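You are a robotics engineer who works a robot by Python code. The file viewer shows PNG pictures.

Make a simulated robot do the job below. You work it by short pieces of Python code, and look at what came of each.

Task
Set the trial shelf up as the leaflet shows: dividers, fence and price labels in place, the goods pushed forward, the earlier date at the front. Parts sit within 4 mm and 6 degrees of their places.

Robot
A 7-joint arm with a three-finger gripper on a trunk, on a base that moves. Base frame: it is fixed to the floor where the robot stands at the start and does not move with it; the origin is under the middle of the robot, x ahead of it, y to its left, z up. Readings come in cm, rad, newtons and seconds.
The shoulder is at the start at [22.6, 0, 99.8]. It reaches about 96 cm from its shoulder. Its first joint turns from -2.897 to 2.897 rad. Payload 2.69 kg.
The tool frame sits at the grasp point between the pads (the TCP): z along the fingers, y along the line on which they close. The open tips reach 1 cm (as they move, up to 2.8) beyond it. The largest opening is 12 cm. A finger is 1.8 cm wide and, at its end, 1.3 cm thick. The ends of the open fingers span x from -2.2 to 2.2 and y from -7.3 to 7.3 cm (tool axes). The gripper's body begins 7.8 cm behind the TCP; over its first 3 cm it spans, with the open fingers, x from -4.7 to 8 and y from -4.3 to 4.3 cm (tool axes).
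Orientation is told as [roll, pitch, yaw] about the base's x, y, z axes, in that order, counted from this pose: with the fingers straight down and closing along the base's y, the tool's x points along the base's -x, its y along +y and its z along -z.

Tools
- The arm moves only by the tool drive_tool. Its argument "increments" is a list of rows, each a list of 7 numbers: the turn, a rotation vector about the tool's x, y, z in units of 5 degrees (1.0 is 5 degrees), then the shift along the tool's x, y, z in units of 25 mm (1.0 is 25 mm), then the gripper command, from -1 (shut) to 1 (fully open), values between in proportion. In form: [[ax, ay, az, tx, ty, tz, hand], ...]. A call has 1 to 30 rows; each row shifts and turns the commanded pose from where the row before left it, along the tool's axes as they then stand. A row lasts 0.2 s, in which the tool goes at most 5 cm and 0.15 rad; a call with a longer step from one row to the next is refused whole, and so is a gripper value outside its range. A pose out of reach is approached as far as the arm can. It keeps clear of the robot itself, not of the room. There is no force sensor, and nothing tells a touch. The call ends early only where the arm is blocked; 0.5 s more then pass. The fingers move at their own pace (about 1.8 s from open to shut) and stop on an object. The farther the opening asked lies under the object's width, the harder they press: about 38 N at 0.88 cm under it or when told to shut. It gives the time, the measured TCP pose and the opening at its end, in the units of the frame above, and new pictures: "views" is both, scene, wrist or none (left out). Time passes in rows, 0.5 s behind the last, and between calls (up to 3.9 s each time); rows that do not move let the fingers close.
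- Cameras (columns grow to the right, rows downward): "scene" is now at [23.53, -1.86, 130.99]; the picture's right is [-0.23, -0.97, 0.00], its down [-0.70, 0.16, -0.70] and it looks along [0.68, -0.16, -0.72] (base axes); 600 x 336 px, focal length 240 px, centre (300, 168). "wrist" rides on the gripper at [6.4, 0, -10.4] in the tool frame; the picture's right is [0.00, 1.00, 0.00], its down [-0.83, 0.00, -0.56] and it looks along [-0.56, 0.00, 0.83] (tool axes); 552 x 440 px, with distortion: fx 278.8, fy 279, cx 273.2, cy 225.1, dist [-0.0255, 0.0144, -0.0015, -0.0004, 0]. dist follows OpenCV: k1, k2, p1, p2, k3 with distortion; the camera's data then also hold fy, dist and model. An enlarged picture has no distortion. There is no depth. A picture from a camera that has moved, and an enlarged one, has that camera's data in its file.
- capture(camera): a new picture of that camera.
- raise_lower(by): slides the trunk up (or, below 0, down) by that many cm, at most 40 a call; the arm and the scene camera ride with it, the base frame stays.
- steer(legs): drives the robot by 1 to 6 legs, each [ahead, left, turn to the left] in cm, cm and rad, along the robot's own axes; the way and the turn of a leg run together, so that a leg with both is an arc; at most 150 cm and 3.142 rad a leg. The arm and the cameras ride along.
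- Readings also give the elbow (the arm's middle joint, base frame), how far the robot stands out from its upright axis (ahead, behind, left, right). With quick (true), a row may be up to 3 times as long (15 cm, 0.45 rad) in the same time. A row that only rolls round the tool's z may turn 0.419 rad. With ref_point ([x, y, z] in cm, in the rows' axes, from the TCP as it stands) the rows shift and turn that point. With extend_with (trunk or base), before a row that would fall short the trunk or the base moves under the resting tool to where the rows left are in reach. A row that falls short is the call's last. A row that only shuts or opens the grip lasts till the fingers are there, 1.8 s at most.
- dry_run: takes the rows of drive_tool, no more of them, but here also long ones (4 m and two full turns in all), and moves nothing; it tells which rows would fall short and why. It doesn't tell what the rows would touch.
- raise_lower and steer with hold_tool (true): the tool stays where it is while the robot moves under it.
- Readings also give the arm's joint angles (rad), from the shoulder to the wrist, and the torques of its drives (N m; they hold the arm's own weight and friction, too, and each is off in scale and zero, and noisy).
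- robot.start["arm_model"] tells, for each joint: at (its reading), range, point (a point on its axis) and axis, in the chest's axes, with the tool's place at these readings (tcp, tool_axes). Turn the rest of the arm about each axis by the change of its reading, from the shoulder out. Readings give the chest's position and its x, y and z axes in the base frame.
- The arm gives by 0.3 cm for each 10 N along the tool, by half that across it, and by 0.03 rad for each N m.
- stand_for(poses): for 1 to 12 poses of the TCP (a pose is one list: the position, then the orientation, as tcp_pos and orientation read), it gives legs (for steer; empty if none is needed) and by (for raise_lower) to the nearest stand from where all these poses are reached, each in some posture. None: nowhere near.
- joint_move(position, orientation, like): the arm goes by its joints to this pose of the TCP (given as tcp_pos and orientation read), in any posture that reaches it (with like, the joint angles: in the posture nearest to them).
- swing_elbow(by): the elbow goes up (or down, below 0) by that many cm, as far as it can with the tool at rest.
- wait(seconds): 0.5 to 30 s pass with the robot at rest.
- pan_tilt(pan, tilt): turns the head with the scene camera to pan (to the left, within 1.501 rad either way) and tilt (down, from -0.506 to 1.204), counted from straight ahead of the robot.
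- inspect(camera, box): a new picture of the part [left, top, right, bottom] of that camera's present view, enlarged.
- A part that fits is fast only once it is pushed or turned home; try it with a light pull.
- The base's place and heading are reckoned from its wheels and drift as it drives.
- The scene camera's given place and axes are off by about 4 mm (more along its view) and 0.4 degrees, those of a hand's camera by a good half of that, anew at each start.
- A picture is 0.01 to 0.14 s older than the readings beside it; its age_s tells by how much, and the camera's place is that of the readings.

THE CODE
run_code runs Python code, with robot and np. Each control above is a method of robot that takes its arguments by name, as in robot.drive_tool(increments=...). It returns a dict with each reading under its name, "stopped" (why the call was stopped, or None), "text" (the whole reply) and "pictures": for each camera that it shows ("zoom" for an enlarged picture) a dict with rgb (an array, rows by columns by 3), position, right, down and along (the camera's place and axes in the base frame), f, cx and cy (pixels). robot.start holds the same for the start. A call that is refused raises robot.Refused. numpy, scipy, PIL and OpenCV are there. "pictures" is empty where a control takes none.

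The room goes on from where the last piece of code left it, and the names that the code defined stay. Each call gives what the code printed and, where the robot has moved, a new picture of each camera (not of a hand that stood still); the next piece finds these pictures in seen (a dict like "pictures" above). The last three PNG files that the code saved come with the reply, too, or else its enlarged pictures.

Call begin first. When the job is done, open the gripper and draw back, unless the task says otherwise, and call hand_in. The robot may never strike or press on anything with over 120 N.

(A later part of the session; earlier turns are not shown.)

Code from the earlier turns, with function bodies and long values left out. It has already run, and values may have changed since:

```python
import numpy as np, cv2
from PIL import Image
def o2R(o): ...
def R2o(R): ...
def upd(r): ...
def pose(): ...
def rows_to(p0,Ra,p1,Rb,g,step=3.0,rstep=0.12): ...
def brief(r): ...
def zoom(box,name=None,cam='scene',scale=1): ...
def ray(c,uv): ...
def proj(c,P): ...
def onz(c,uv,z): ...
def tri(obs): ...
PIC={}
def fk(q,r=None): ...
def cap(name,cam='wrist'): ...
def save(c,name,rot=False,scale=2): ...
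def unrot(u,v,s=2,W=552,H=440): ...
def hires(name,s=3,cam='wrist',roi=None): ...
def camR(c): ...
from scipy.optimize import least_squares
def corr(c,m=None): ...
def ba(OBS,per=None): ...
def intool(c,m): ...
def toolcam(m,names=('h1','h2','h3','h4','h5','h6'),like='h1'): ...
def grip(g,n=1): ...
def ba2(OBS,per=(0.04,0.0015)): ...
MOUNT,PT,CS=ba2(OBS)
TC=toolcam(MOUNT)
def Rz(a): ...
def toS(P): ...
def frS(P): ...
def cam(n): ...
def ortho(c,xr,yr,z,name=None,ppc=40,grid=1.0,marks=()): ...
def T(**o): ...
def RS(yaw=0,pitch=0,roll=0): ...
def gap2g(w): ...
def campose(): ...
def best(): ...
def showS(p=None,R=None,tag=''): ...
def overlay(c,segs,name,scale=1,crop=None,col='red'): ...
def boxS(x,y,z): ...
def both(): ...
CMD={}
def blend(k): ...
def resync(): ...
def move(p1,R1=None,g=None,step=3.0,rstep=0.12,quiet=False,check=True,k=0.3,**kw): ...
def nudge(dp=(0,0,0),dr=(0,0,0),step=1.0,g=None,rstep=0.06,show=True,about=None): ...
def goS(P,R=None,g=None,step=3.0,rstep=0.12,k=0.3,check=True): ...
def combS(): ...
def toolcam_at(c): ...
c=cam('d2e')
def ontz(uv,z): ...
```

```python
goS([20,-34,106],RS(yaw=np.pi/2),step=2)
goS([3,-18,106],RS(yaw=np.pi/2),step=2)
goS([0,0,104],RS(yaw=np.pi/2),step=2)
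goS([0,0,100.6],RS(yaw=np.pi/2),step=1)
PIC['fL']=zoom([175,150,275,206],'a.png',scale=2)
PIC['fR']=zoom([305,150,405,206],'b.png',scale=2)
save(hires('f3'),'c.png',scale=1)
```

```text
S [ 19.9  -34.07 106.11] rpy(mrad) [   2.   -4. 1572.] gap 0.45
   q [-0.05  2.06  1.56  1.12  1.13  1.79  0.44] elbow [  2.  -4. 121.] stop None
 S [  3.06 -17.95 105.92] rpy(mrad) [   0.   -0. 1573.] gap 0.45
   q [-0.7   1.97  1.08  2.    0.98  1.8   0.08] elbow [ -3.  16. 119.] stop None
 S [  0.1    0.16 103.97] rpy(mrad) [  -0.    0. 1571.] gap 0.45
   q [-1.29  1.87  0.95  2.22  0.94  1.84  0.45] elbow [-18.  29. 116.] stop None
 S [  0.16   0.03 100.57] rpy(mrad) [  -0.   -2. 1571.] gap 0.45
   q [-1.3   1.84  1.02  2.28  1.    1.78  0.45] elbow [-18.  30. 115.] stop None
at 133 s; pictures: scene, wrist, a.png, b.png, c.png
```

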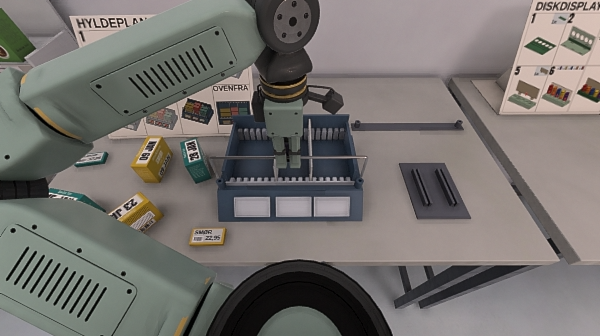

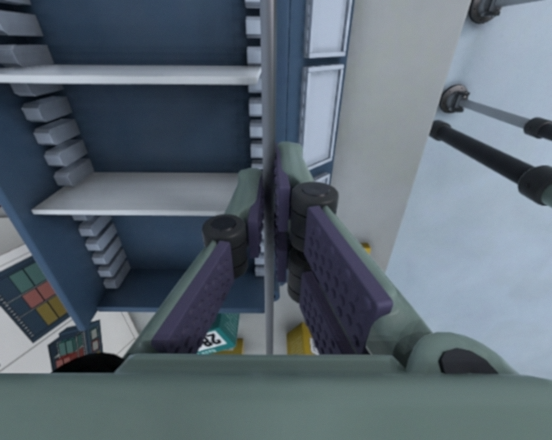

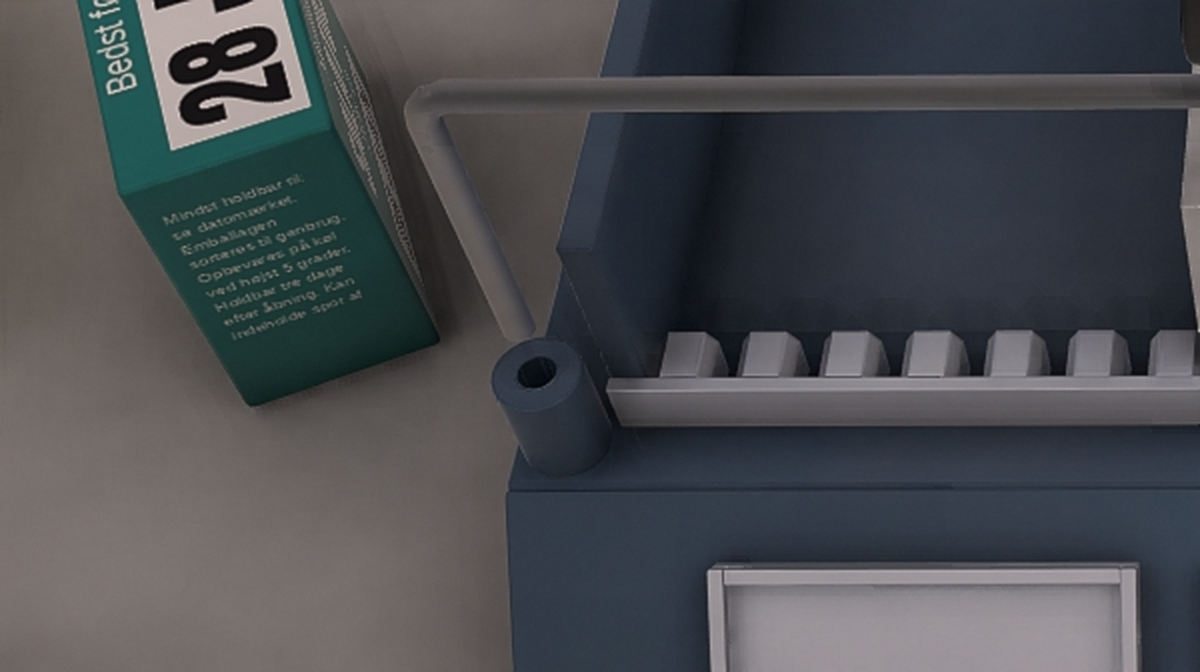

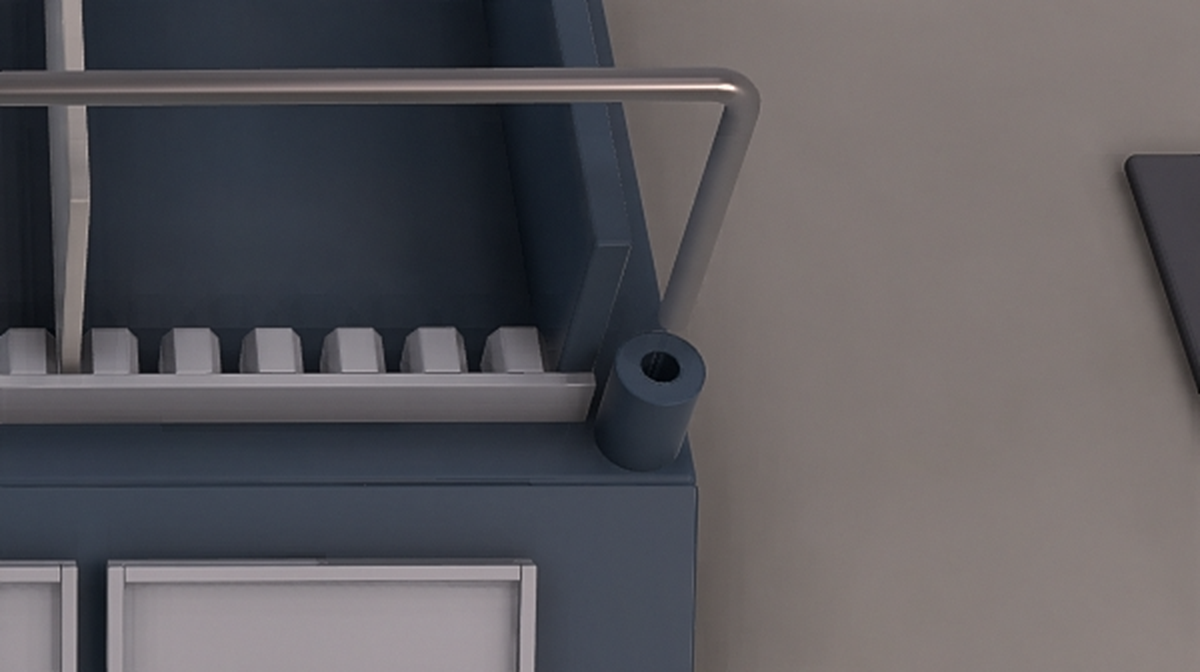

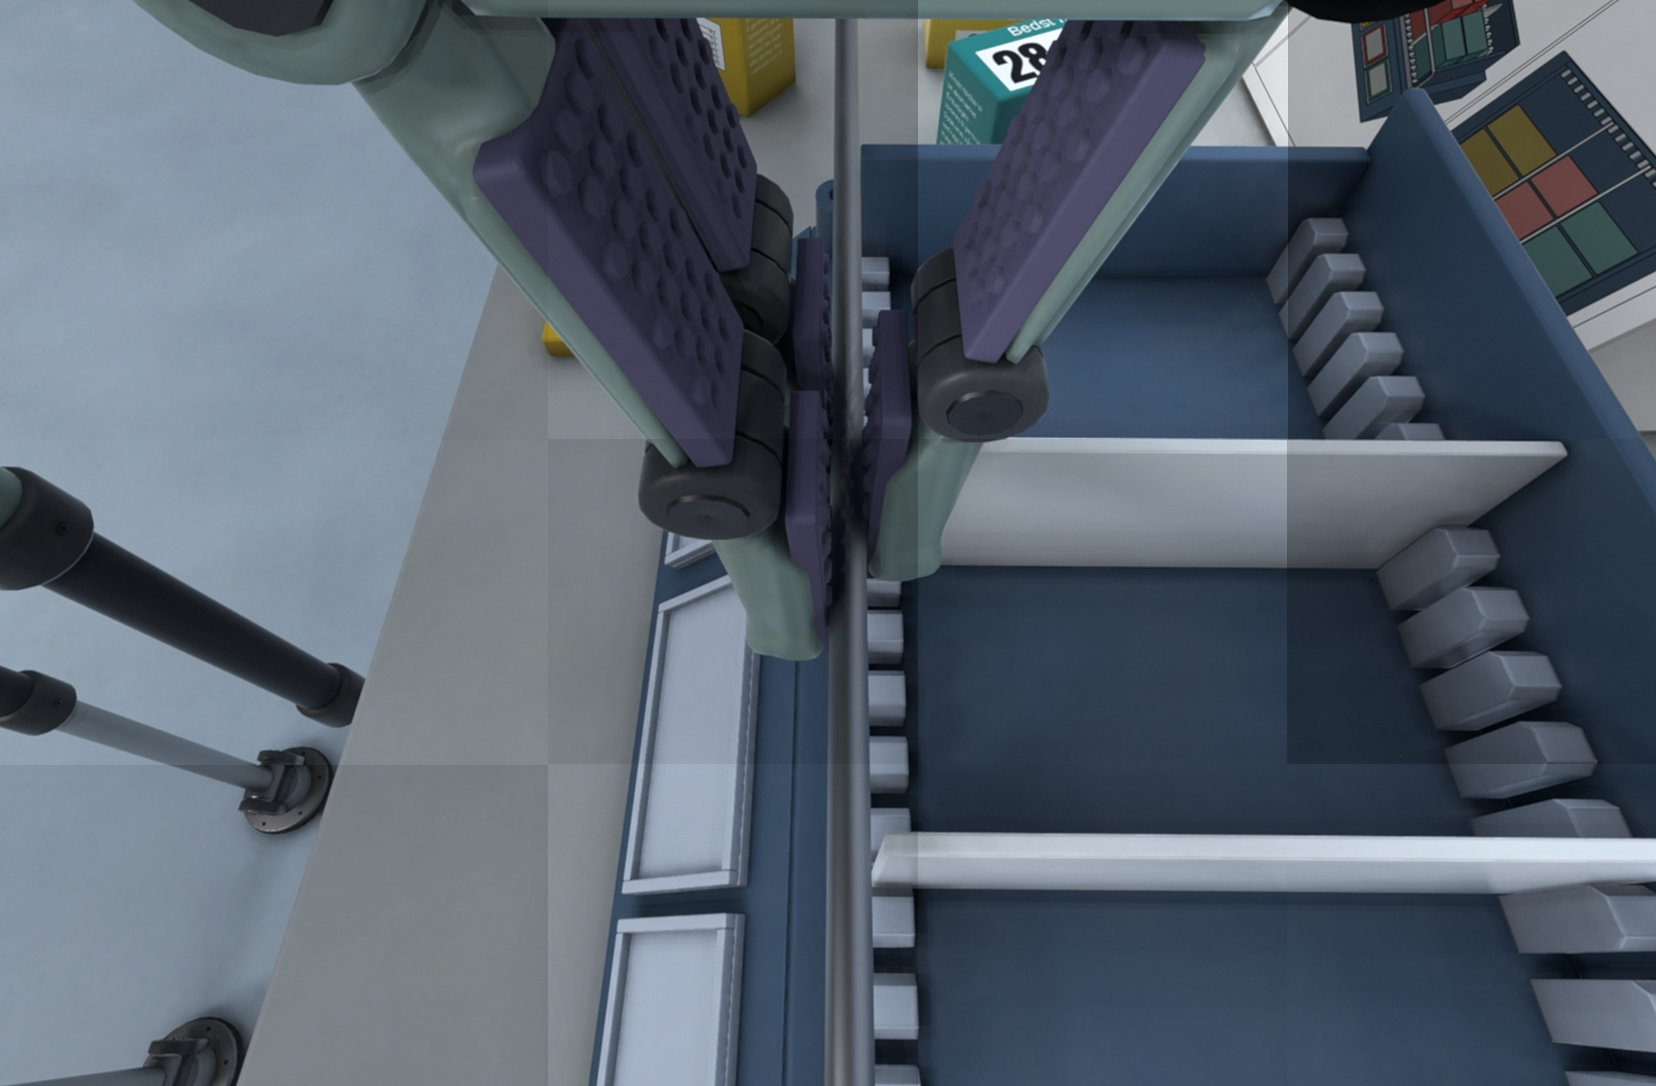

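```python
nudge((-0.08,0.02,-0.8),step=0.4)
def two(name):
    a=zoom([195,160,245,200]);b=zoom([335,160,385,200]);PIC[name+'L']=a;PIC[name+'R']=b
    A=Image.fromarray(a['rgb']).crop((150,0,450,336)).resize((750,840),Image.LANCZOS);B=Image.fromarray(b['rgb']).crop((150,0,450,336)).resize((750,840),Image.LANCZOS)
    im=Image.new('RGB',(1500,840));im.paste(A,(0,0));im.paste(B,(750,0));im=im.point(lambda v:min(255,int(255*(v/255)**0.7*1.1)));im.save('a.png')
two('f4')
c=hires('f4',s=6,roi=[230,260,322,333]);save(c,'b.png',scale=2)
print(proj(cam('f4'),PT['SL']))
```

```text
S [ 0.09  0.07 99.7 ] rpy(mrad) [   0.   -1. 1572.] gap 0.45
     cmd [-0.03  0.03 99.79] tq [-0.12, 17.47, -7.43, -4.09, -0.1, -0.05, -0.04]
[[306.697 170.067]]
at 134 s; pictures: scene, wrist, a.png, b.png
```

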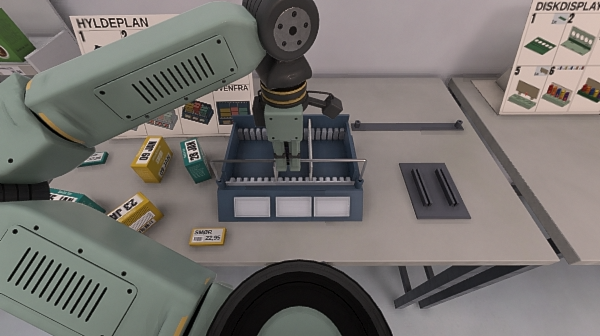

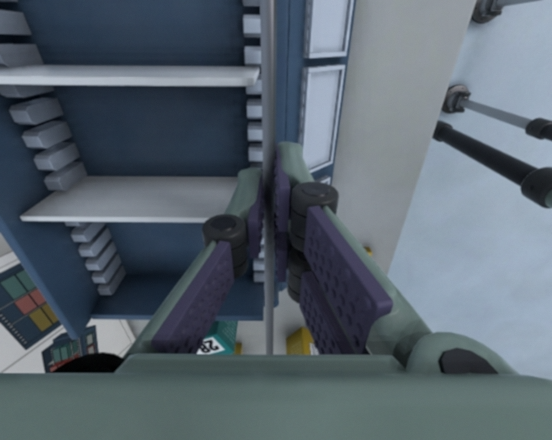

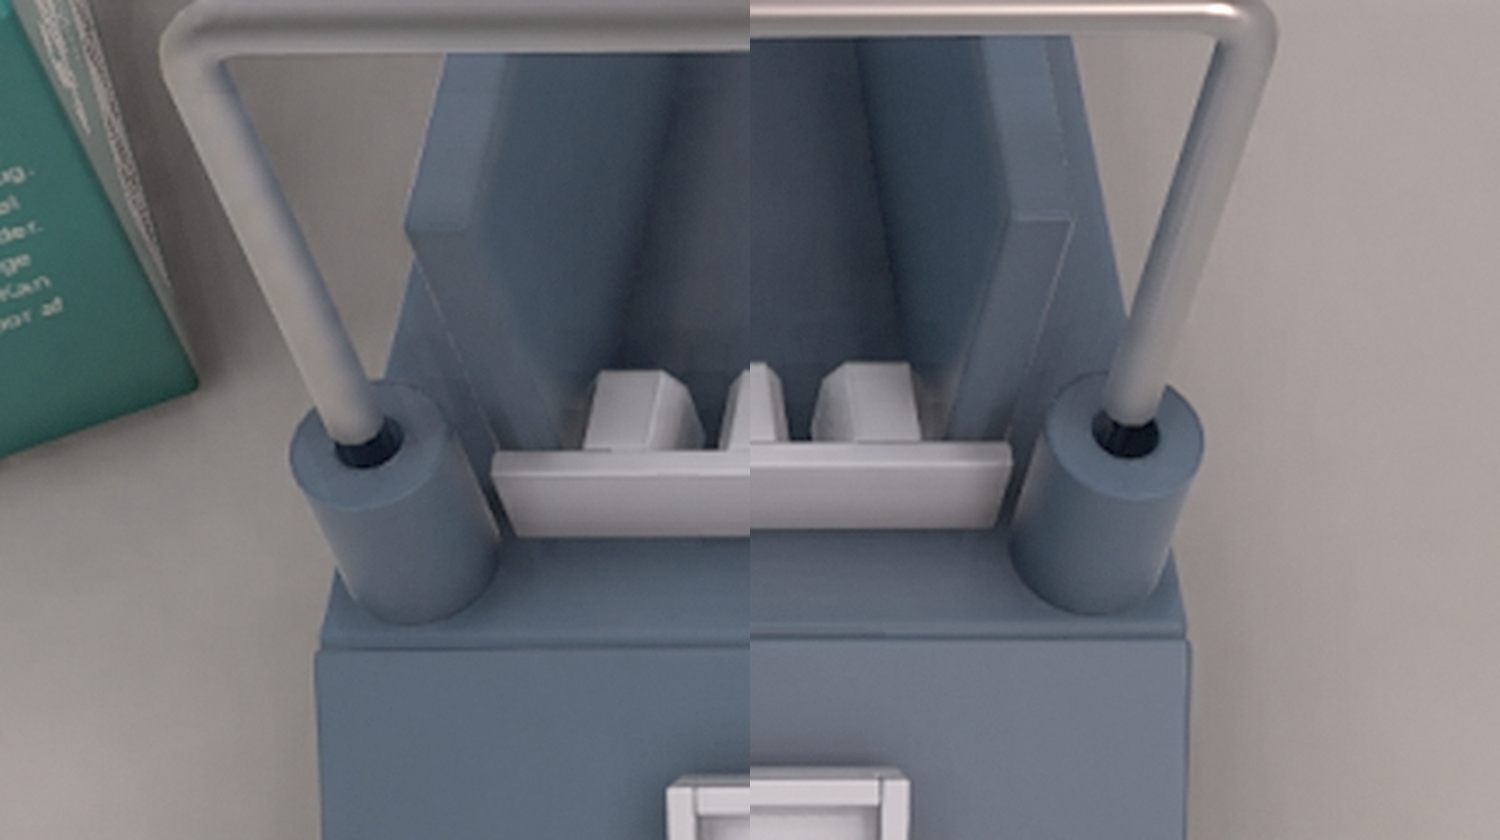

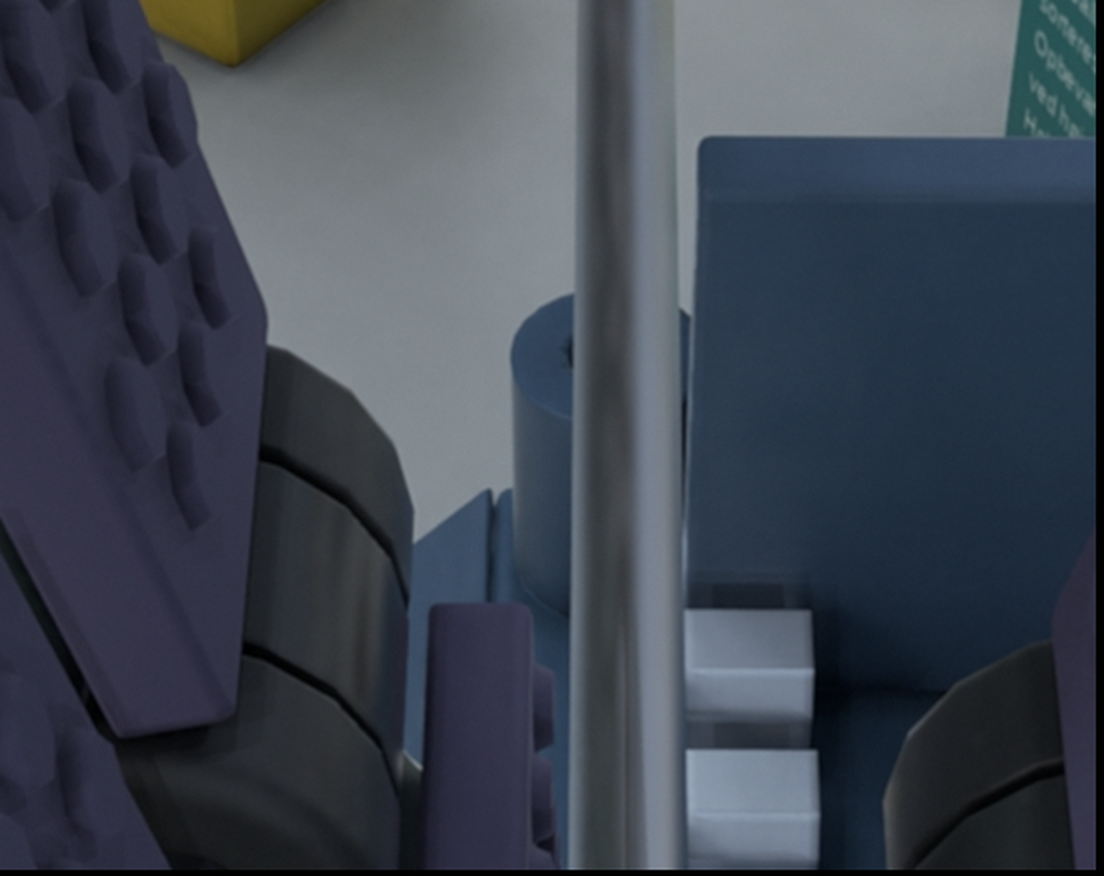

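```python
nudge((0,-0.04,-0.3),step=0.15)
nudge((0,0,-0.3),step=0.15)
two('f5')
```

```text
S [-0.06  0.06 99.54] rpy(mrad) [  -0.   -1. 1572.] gap 0.45
     cmd [-0.03 -0.01 99.49] tq [0.04, 17.44, -6.61, -4.86, -0.19, 0.02, 0.02]
 S [-0.07 -0.01 99.23] rpy(mrad) [  -1.   -2. 1571.] gap 0.45
     cmd [-0.03 -0.01 99.19] tq [-0.13, 17.58, -7.08, -4.55, -0.12, -0.01, 0.01]
at 136 s; pictures: scene, wrist, a.png
```

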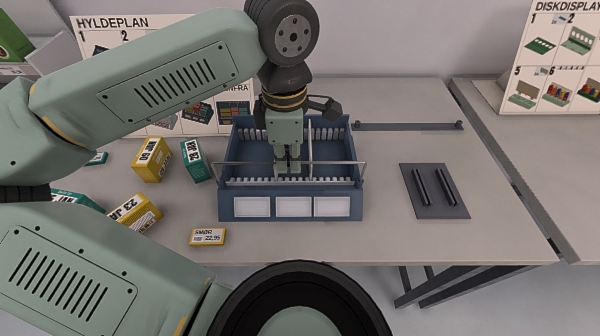

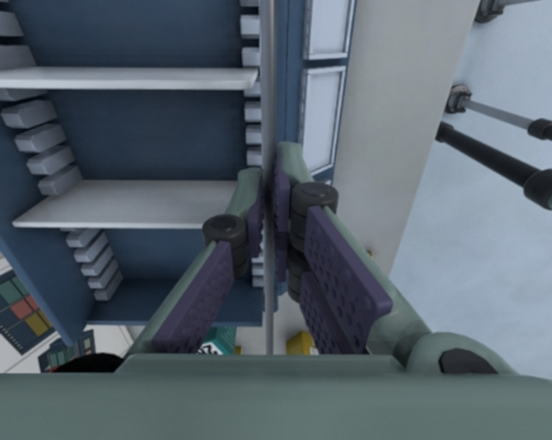

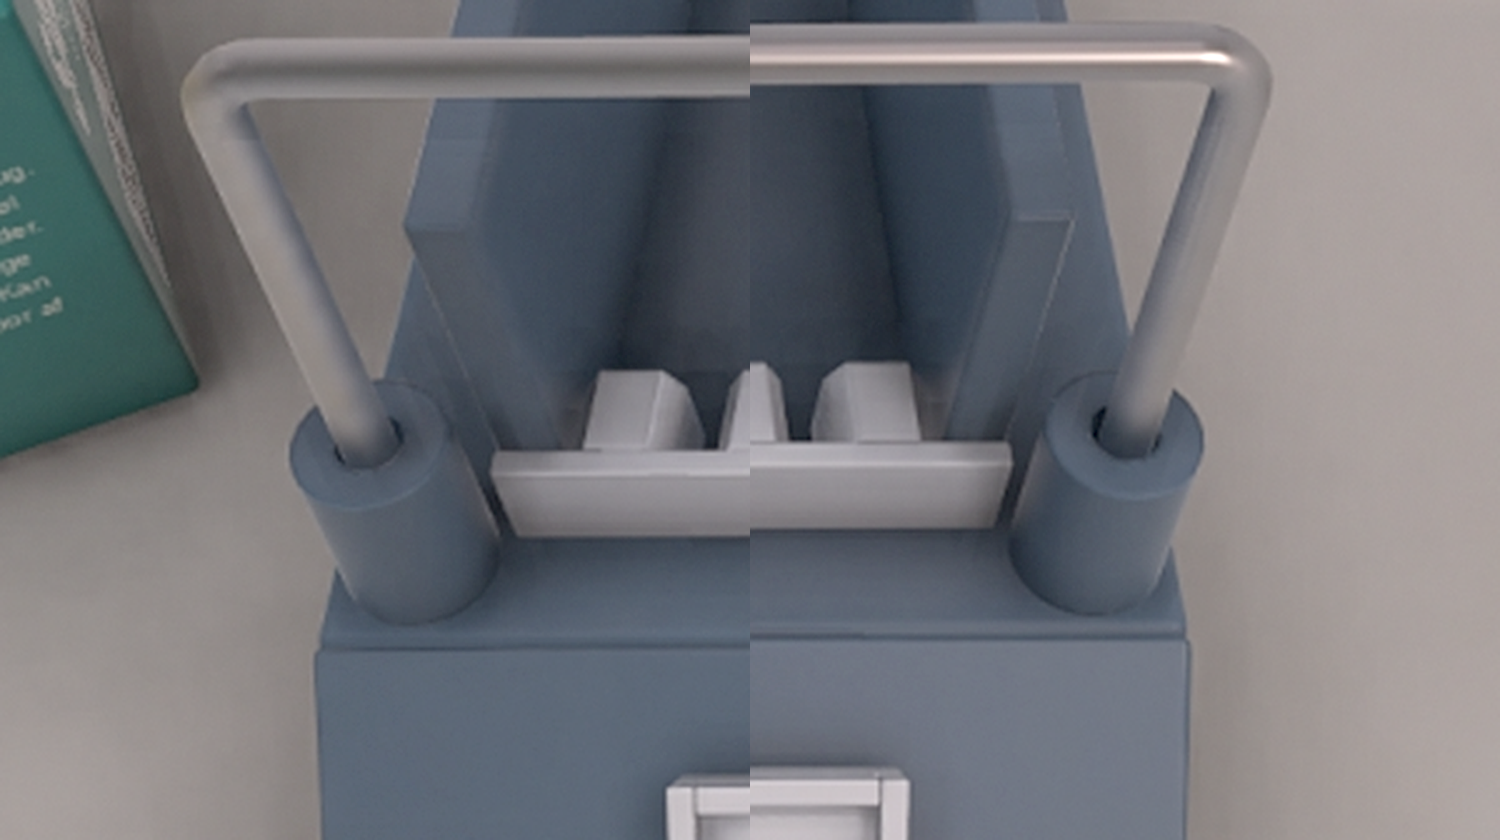

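```python
for i in range(8):
    r=nudge((0.005,0,-0.35),step=0.2)
    if toS(best()[0])[2]-toS(CMD['p'])[2]>0.35: break
two('f6')
```

```text
S [-0.09 -0.   98.74] rpy(mrad) [  -0.   -2. 1572.] gap 0.45
     cmd [-0.03 -0.01 98.84] tq [0.17, 17.31, -7.09, -4.18, -0.17, -0.04, -0.07]
 S [-0.09  0.03 98.41] rpy(mrad) [  -1.   -1. 1571.] gap 0.45
     cmd [-0.02 -0.01 98.49] tq [-0.13, 16.81, -7.01, -4.17, -0.05, -0.02, 0.0]
 S [ 0.01  0.   98.11] rpy(mrad) [   0.   -2. 1573.] gap 0.45
     cmd [-0.02 -0.01 98.14] tq [-0.1, 17.25, -7.34, -3.94, -0.09, -0.04, -0.05]
 S [-0.04 -0.02 97.67] rpy(mrad) [  -0.   -3. 1571.] gap 0.45
     cmd [-0.01 -0.01 97.79] tq [-0.17, 17.05, -6.47, -4.2, -0.13, -0.07, 0.04]
 S [-0.07  0.01 97.34] rpy(mrad) [   0.   -2. 1571.] gap 0.45
     cmd [-0.01 -0.01 97.44] tq [0.06, 17.4, -6.84, -4.1, -0.09, 0.01, -0.04]
 S [ 0.01  0.03 97.13] rpy(mrad) [  -2.   -3. 1572.] gap 0.45
     cmd [-0.   -0.01 97.09] tq [-0.89, 16.02, -4.9, -3.53, -0.16, -0.19, 0.06]
 S [-0.02 -0.03 97.14] rpy(mrad) [  -3.    1. 1571.] gap 0.45
     cmd [ 0.   -0.01 96.74] tq [-0.41, 15.04, -3.83, -1.43, -0.15, -0.14, -0.03]
at 141 s; pictures: scene, wrist, a.png
```

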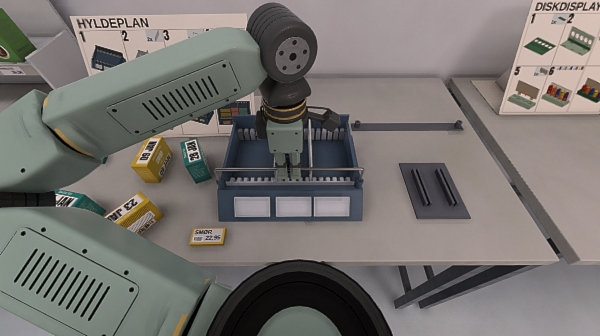

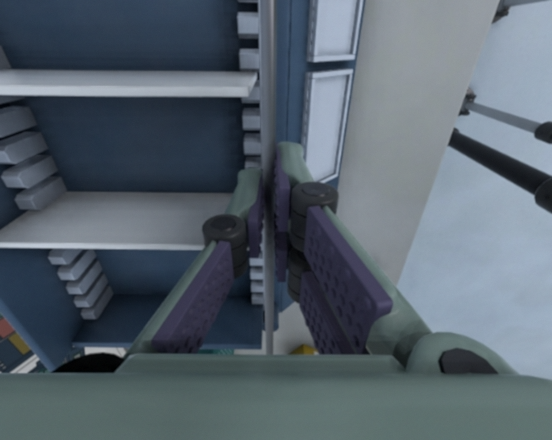

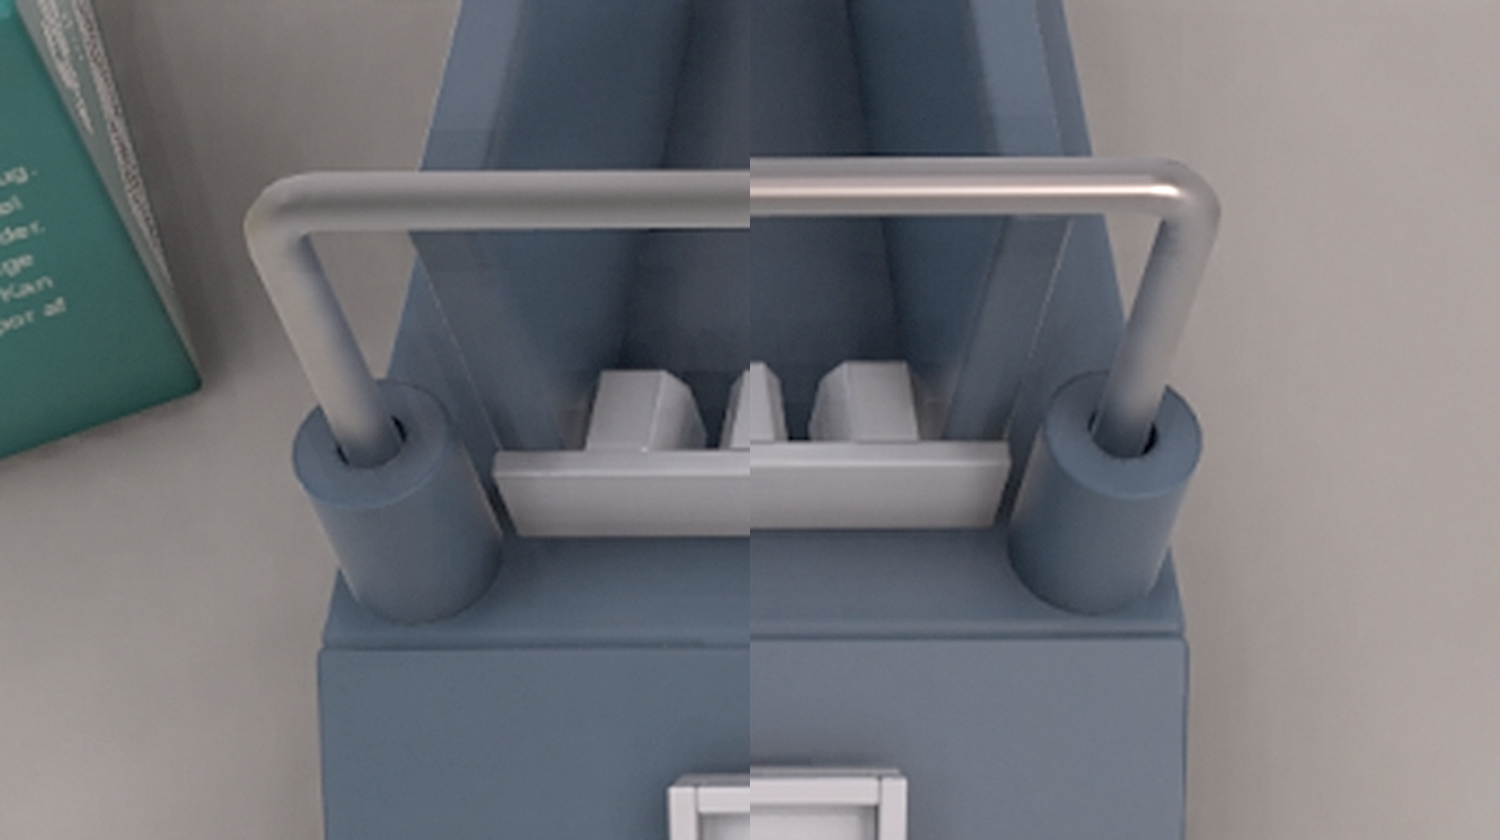

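```python
nudge((0,0,-0.3),step=0.2)
nudge((0,0,0.65),step=0.25)
grip(gap2g(2.0))
goS([0,0,106],RS(yaw=np.pi/2),step=1.5)
goS([-2,12,106],RS(yaw=np.pi/2),g=1)
save(hires('l1'),'a.png',scale=1)
goS([4,26,106],RS(yaw=np.pi/4))
save(hires('l2'),'b.png',scale=1)
```

```text
S [-0.   -0.02 97.18] rpy(mrad) [  -5.    5. 1571.] gap 0.45
     cmd [ 0.   -0.01 96.44] tq [-0.73, 13.85, -1.3, -0.35, -0.06, -0.25, 0.01]
 S [ 0.02 -0.01 97.12] rpy(mrad) [  -1.    7. 1571.] gap 0.45
     cmd [ 0.   -0.01 97.09] tq [0.24, 18.54, -7.19, -3.8, -0.38, 0.07, -0.06]
t 142.9 tcp [61.2, -21.05, 97.05] o [-0.001, 0.007, 1.484] gap 2.02 stop None elbow [46.09, 10.84, 113.13] q [-1.314, 1.791, 1.089, 2.346, 1.068, 1.737, 0.435]
 S [  0.01   0.05 105.84] rpy(mrad) [  -1.    6. 1571.] gap 2.02
   q [-1.29  1.9   0.92  2.18  0.9   1.86  0.46] elbow [-18.  29. 117.] stop None
 S [ -2.02  11.96 105.96] rpy(mrad) [  -3.    7. 1568.] gap 11.92
   q [-1.66  1.87  0.94  2.15  0.94  1.88  0.87] elbow [-29.  32. 116.] stop None
 S [  3.97  26.04 105.89] rpy(mrad) [ -2.   6. 783.] gap 11.98
   q [-1.66  1.91  1.15  1.77  1.13  1.89  2.1 ] elbow [-29.  32. 117.] stop None
at 148 s; pictures: scene, wrist, a.png, b.png
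```

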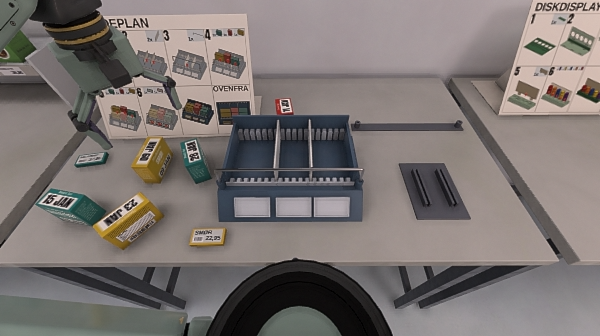

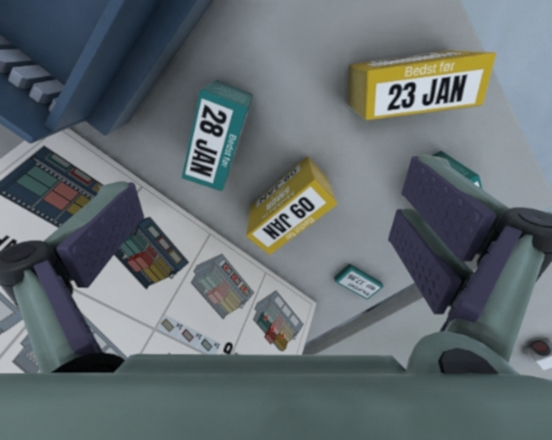

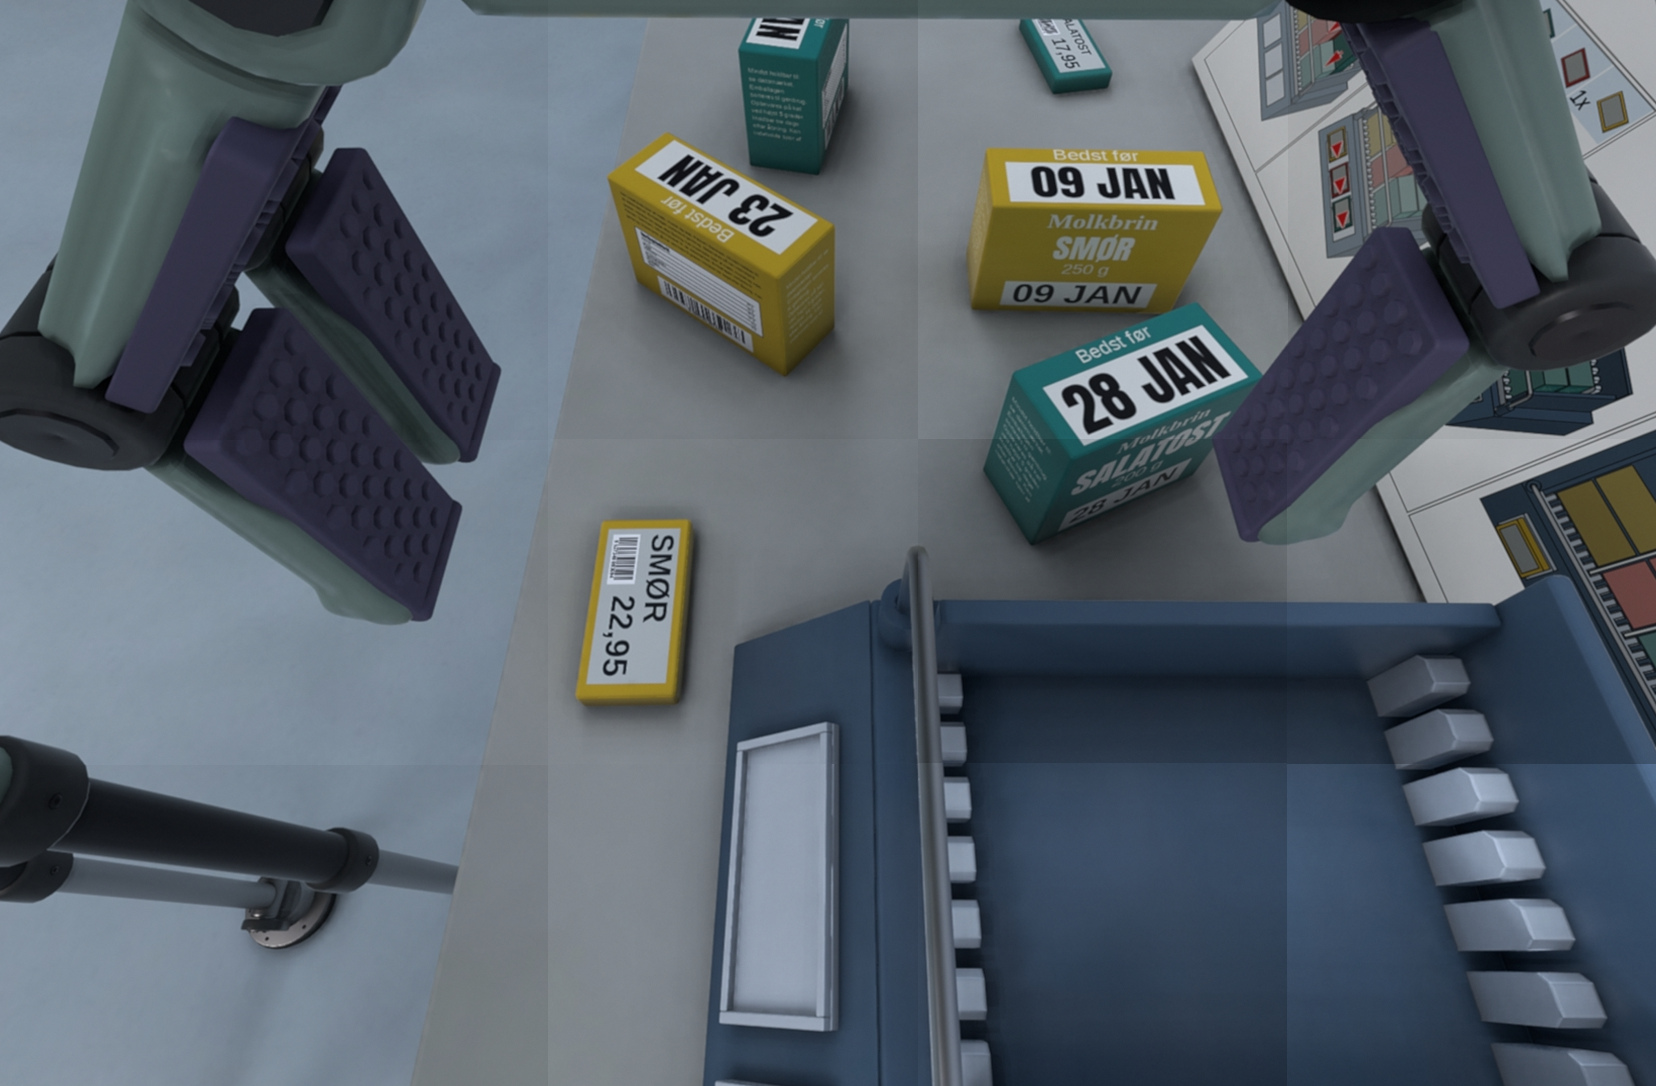

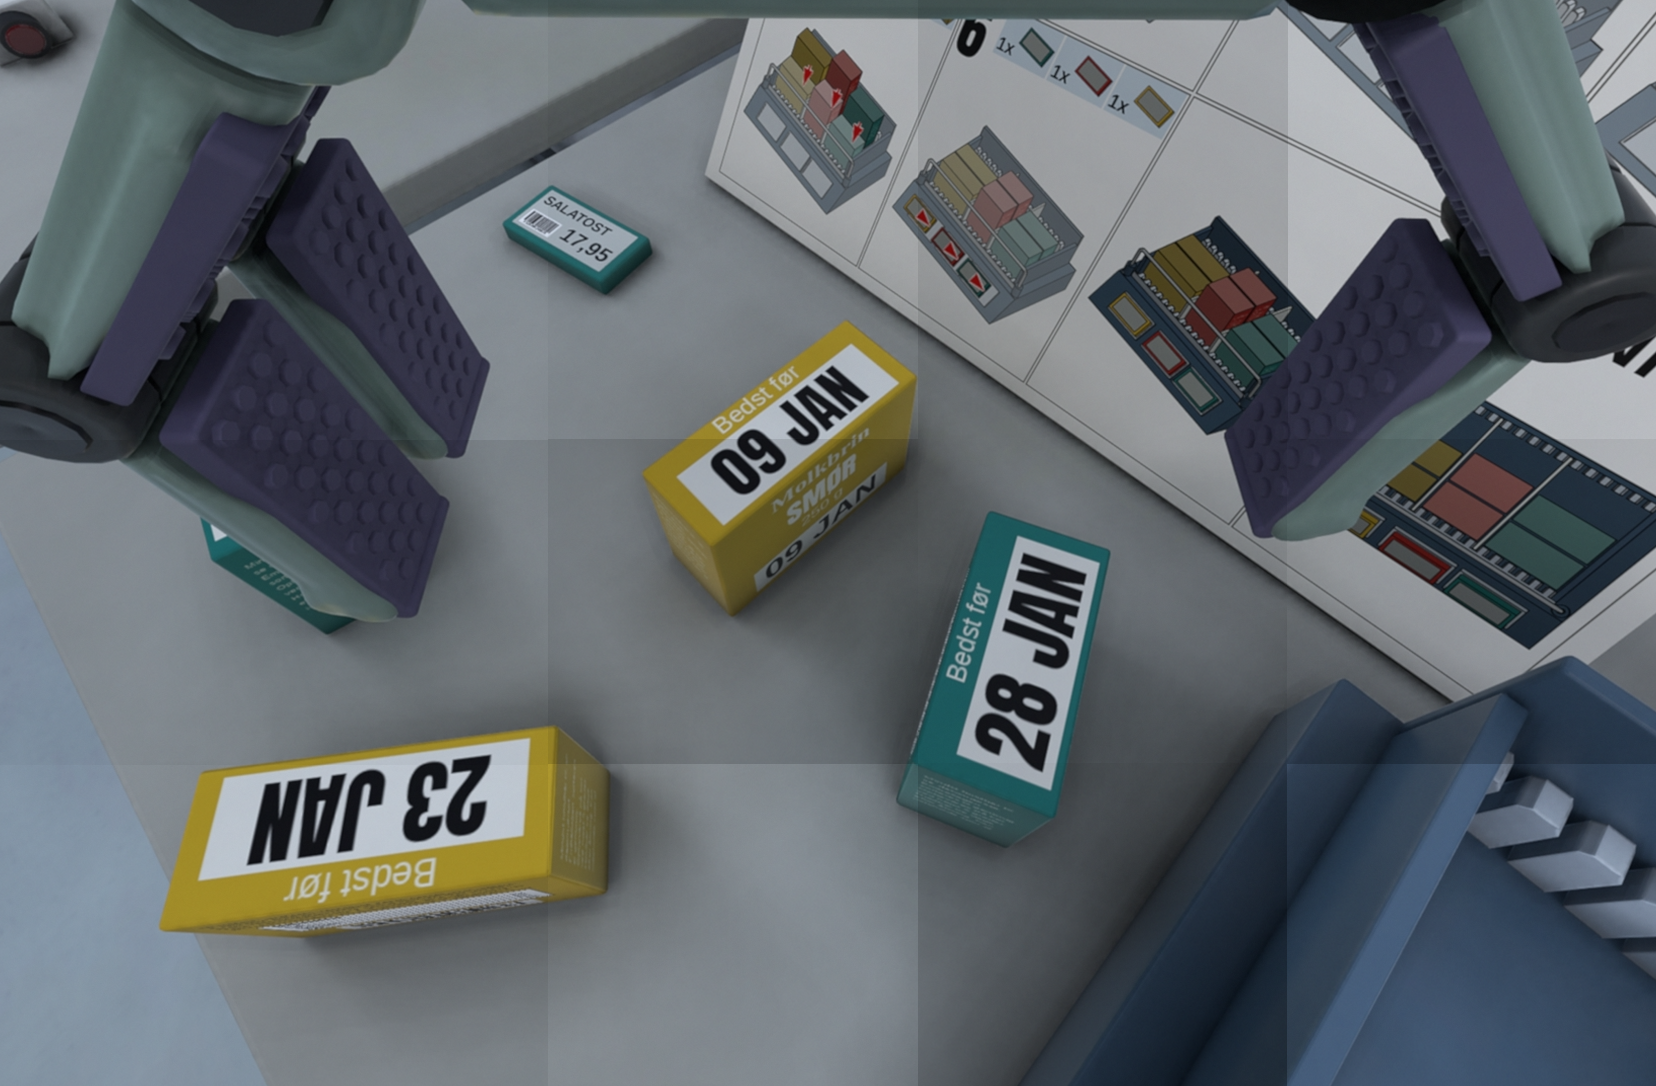

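```python
ZT=84.75
# box frame: x from front face to back, y to the left as seen from the front
def corner(n,d):
    sx={'F':-1,'B':1}[n[0]];sy={'L':1,'R':-1}[n[1]]
    return np.array([sx*d[0]/2,sy*d[1]/2,0 if n.endswith('b') else d[2]])
def fitbox(obs,d0,fix=False,z0=ZT,y0=0):
    k=list(obs)[0];c0=np.mean([toS(onz(cam(k),uv,z0+(0 if n.endswith('b') else d0[2]))) for n,uv in obs[k].items()],0)
    def res(x):
        d=d0 if fix else x[3:];r=[]
        for k,o in obs.items():
            c=cam(k)
            for n,uv in o.items(): r+=list(proj(c,frS(Rz(x[2])@corner(n,d)+[x[0],x[1],z0]))[0]-uv)
        return np.array(r)
    s=min((least_squares(res,np.r_[c0[:2],a,[] if fix else d0]) for a in (0,1.5,3,-1.5)),key=lambda s:s.cost+(1e6 if (not fix and min(s.x[3:])<0) else 0))
    x=s.x;x[2]=(x[2]+np.pi)%(2*np.pi)-np.pi
    print('fit',x.round(3),'rms',np.sqrt(np.mean(s.fun**2)).round(1)); return x
B={}
B['y09']=fitbox({'l1':dict(FL=(990,208),FR=(1222,209),BR=(1205,151),BL=(987,149),FLb=(974,308),FRb=(1181,311)),'l2':dict(FL=(716,544),FR=(917,376),BR=(848,320),BL=(643,472),FLb=(733,616))},[4,9.5,6.5])
B['g28']=fitbox({'l1':dict(FL=(1077,459),BL=(1014,373),BR=(1197,304),FLb=(1033,545),BLb=(984,468)),'l2':dict(FL=(1056,815),FR=(1110,551),BR=(990,511),BL=(912,762),FLb=(1006,847),BLb=(897,801))},[4,8,6.5])
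B['y23']=fitbox({'l1':dict(FL=(834,226),FR=(667,133),BR=(609,176),BL=(782,279),BLb=(786,375),FLb=(834,325)),'l2':dict(FL=(555,727),FR=(202,772),BR=(160,931),BL=(549,876),BLb=(607,892),FLb=(610,772))},[4,9.5,6.5])
B['g15']=fitbox({'l1':dict(FR=(741,42),BR=(818,55),FRb=(751,165),BRb=(819,173)),'l2':dict(FR=(212,560),FRb=(328,633))},B['g28'][3:],fix=True)
B['r11']=fitbox({'h3':dict(BL=(657,232),BR=(645,77),FR=(762,64),FL=(787,218)),'d1e':dict(BL=(823,306),BR=(802,168),FR=(917,157),FL=(957,291)),'h4':dict(BR=(681,70),FR=(753,34),FL=(851,98),BL=(775,141))},[4.4,6.5,9])
B['ly']=fitbox({'l1':dict(FL=(601,521),BL=(690,519),BR=(678,697),FR=(577,698)),'h1':dict(FL=(54,1068),BL=(98,930),BR=(318,923),FR=(287,1064),BRb=(334,925),FRb=(303,1058))},[3.6,7,1])
B['lg']=fitbox({'l2':dict(FL=(503,222),BL=(551,186),BR=(651,240),FR=(606,280),FRb=(607,294),BRb=(652,254))},B['ly'][3:],fix=True)
print('leaflet BL',T(l1=(1194,68),l2=(706,178)))
sc=hires('s2',s=3,cam='scene');save(sc,'a.png',scale=1)
```

```text
fit [ 9.399 34.307  1.565  3.7    9.732  6.607] rms 3.3
fit [ 8.711 23.419  2.001  3.928  8.077  7.164] rms 1.8
fit [-7.186 32.707 -2.221  3.702  9.596  6.689] rms 1.9
fit [-4.379 46.514 -0.169] rms 2.6
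fit [22.267  1.958  1.714  4.152  6.424  9.68 ] rms 1.2
fit [-9.655 17.127  0.022  3.521  6.869  1.046] rms 2.4
fit [11.946 52.933  0.197] rms 1.7
leaflet BL (array([20.23, 53.01, 84.08]), [[0.7, -0.2], [-0.5, 0.5]])
at 148 s; pictures: a.png
```

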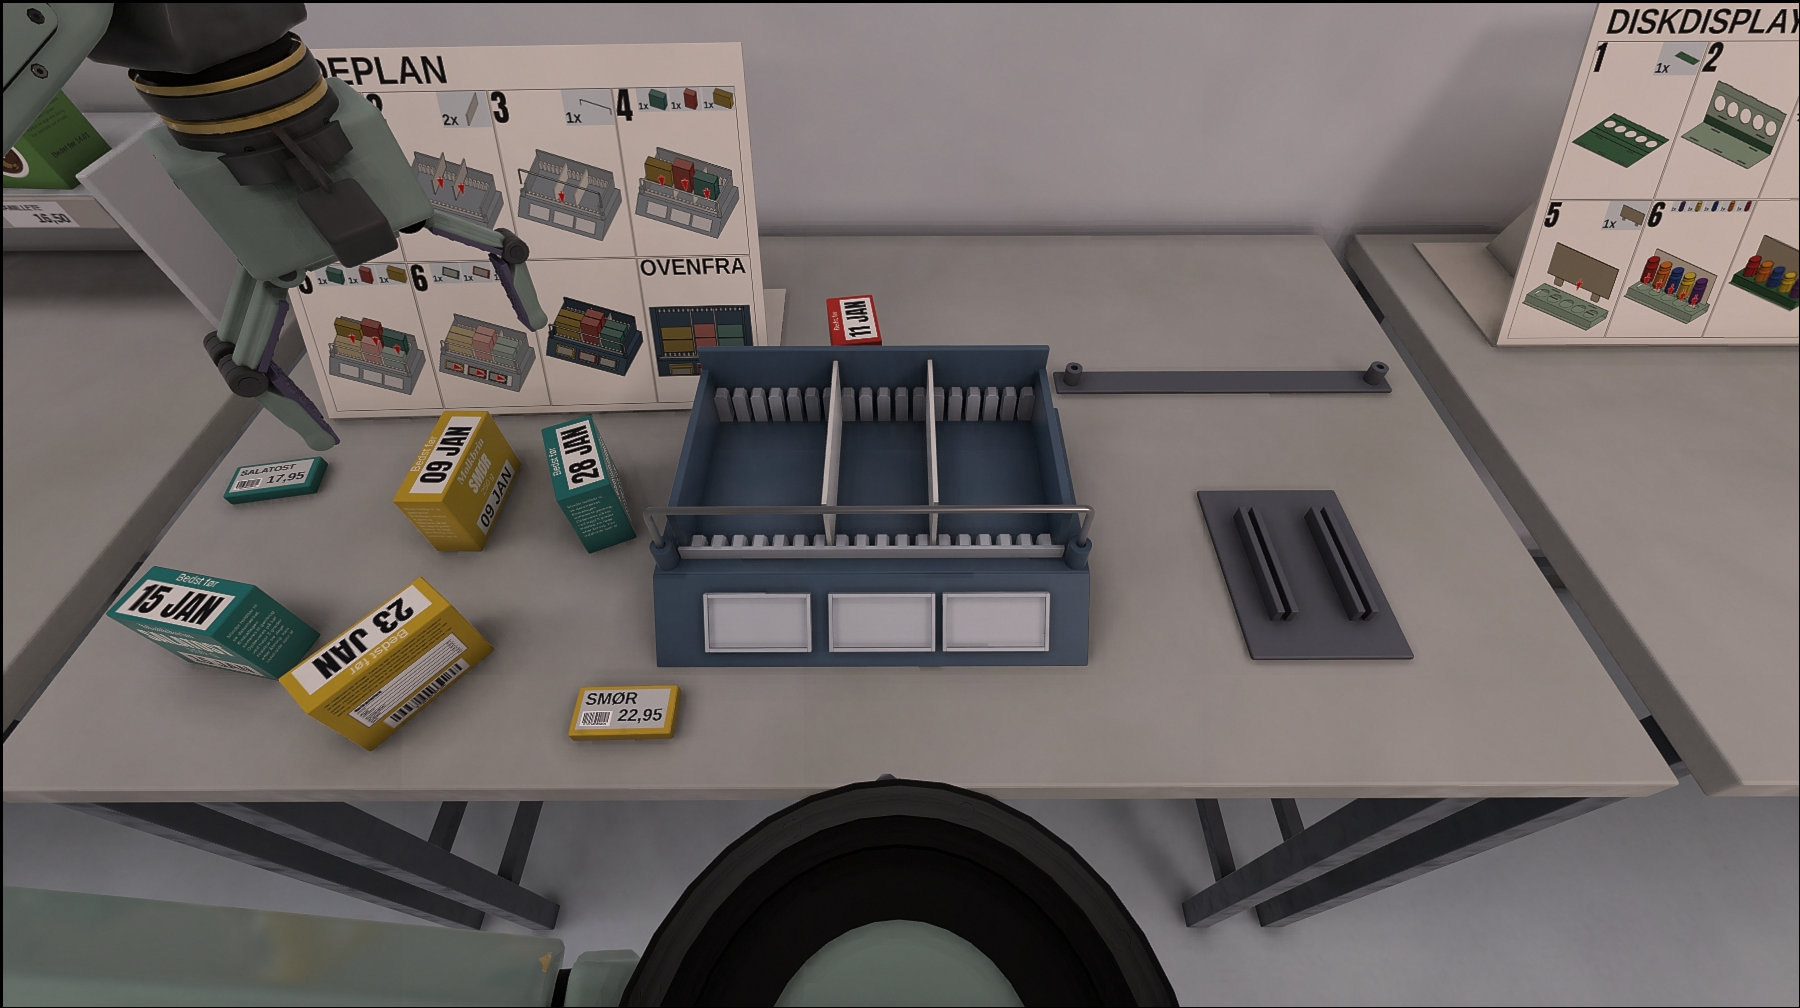

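```python
def tipz(g): return -3.51+np.sqrt(6.3**2-(g/2-1.6)**2)
DIM={'y':np.array([3.72,9.62,6.62]),'g':np.array([3.95,8.08,7.12]),'r':np.array([4.17,6.43,9.65]),'l':np.array([3.5,6.9,1.02])}
def boxsegs(x,d,z0=ZT):
    P=lambda n:frS(Rz(x[2])@corner(n,d)+[x[0],x[1],z0])
    return [[P(n+s) for n in ('FL','FR','BR','BL','FL')] for s in ('','b')]+[[P(n),P(n+'b')] for n in ('FL','FR','BR','BL')]
b=B['y09']
goS([b[0],b[1],103],RS(yaw=b[2]))
goS([b[0],b[1],96],RS(yaw=b[2]),step=2)
hires('y1'); overlay(cam('y1'),boxsegs(b,DIM['y']),'a.png')
```

```text
S [  9.35  34.38 102.9 ] rpy(mrad) [   3.   -0. 1569.] gap 11.98
   q [-1.55  1.96  1.38  1.47  1.2   1.79  1.58] elbow [-26.  31. 117.] stop None
 S [ 9.38 34.26 96.03] rpy(mrad) [   3.   -3. 1567.] gap 11.98
   q [-1.58  1.87  1.45  1.58  1.27  1.69  1.53] elbow [-26.  32. 115.] stop None
at 151 s; pictures: scene, wrist, a.png
```

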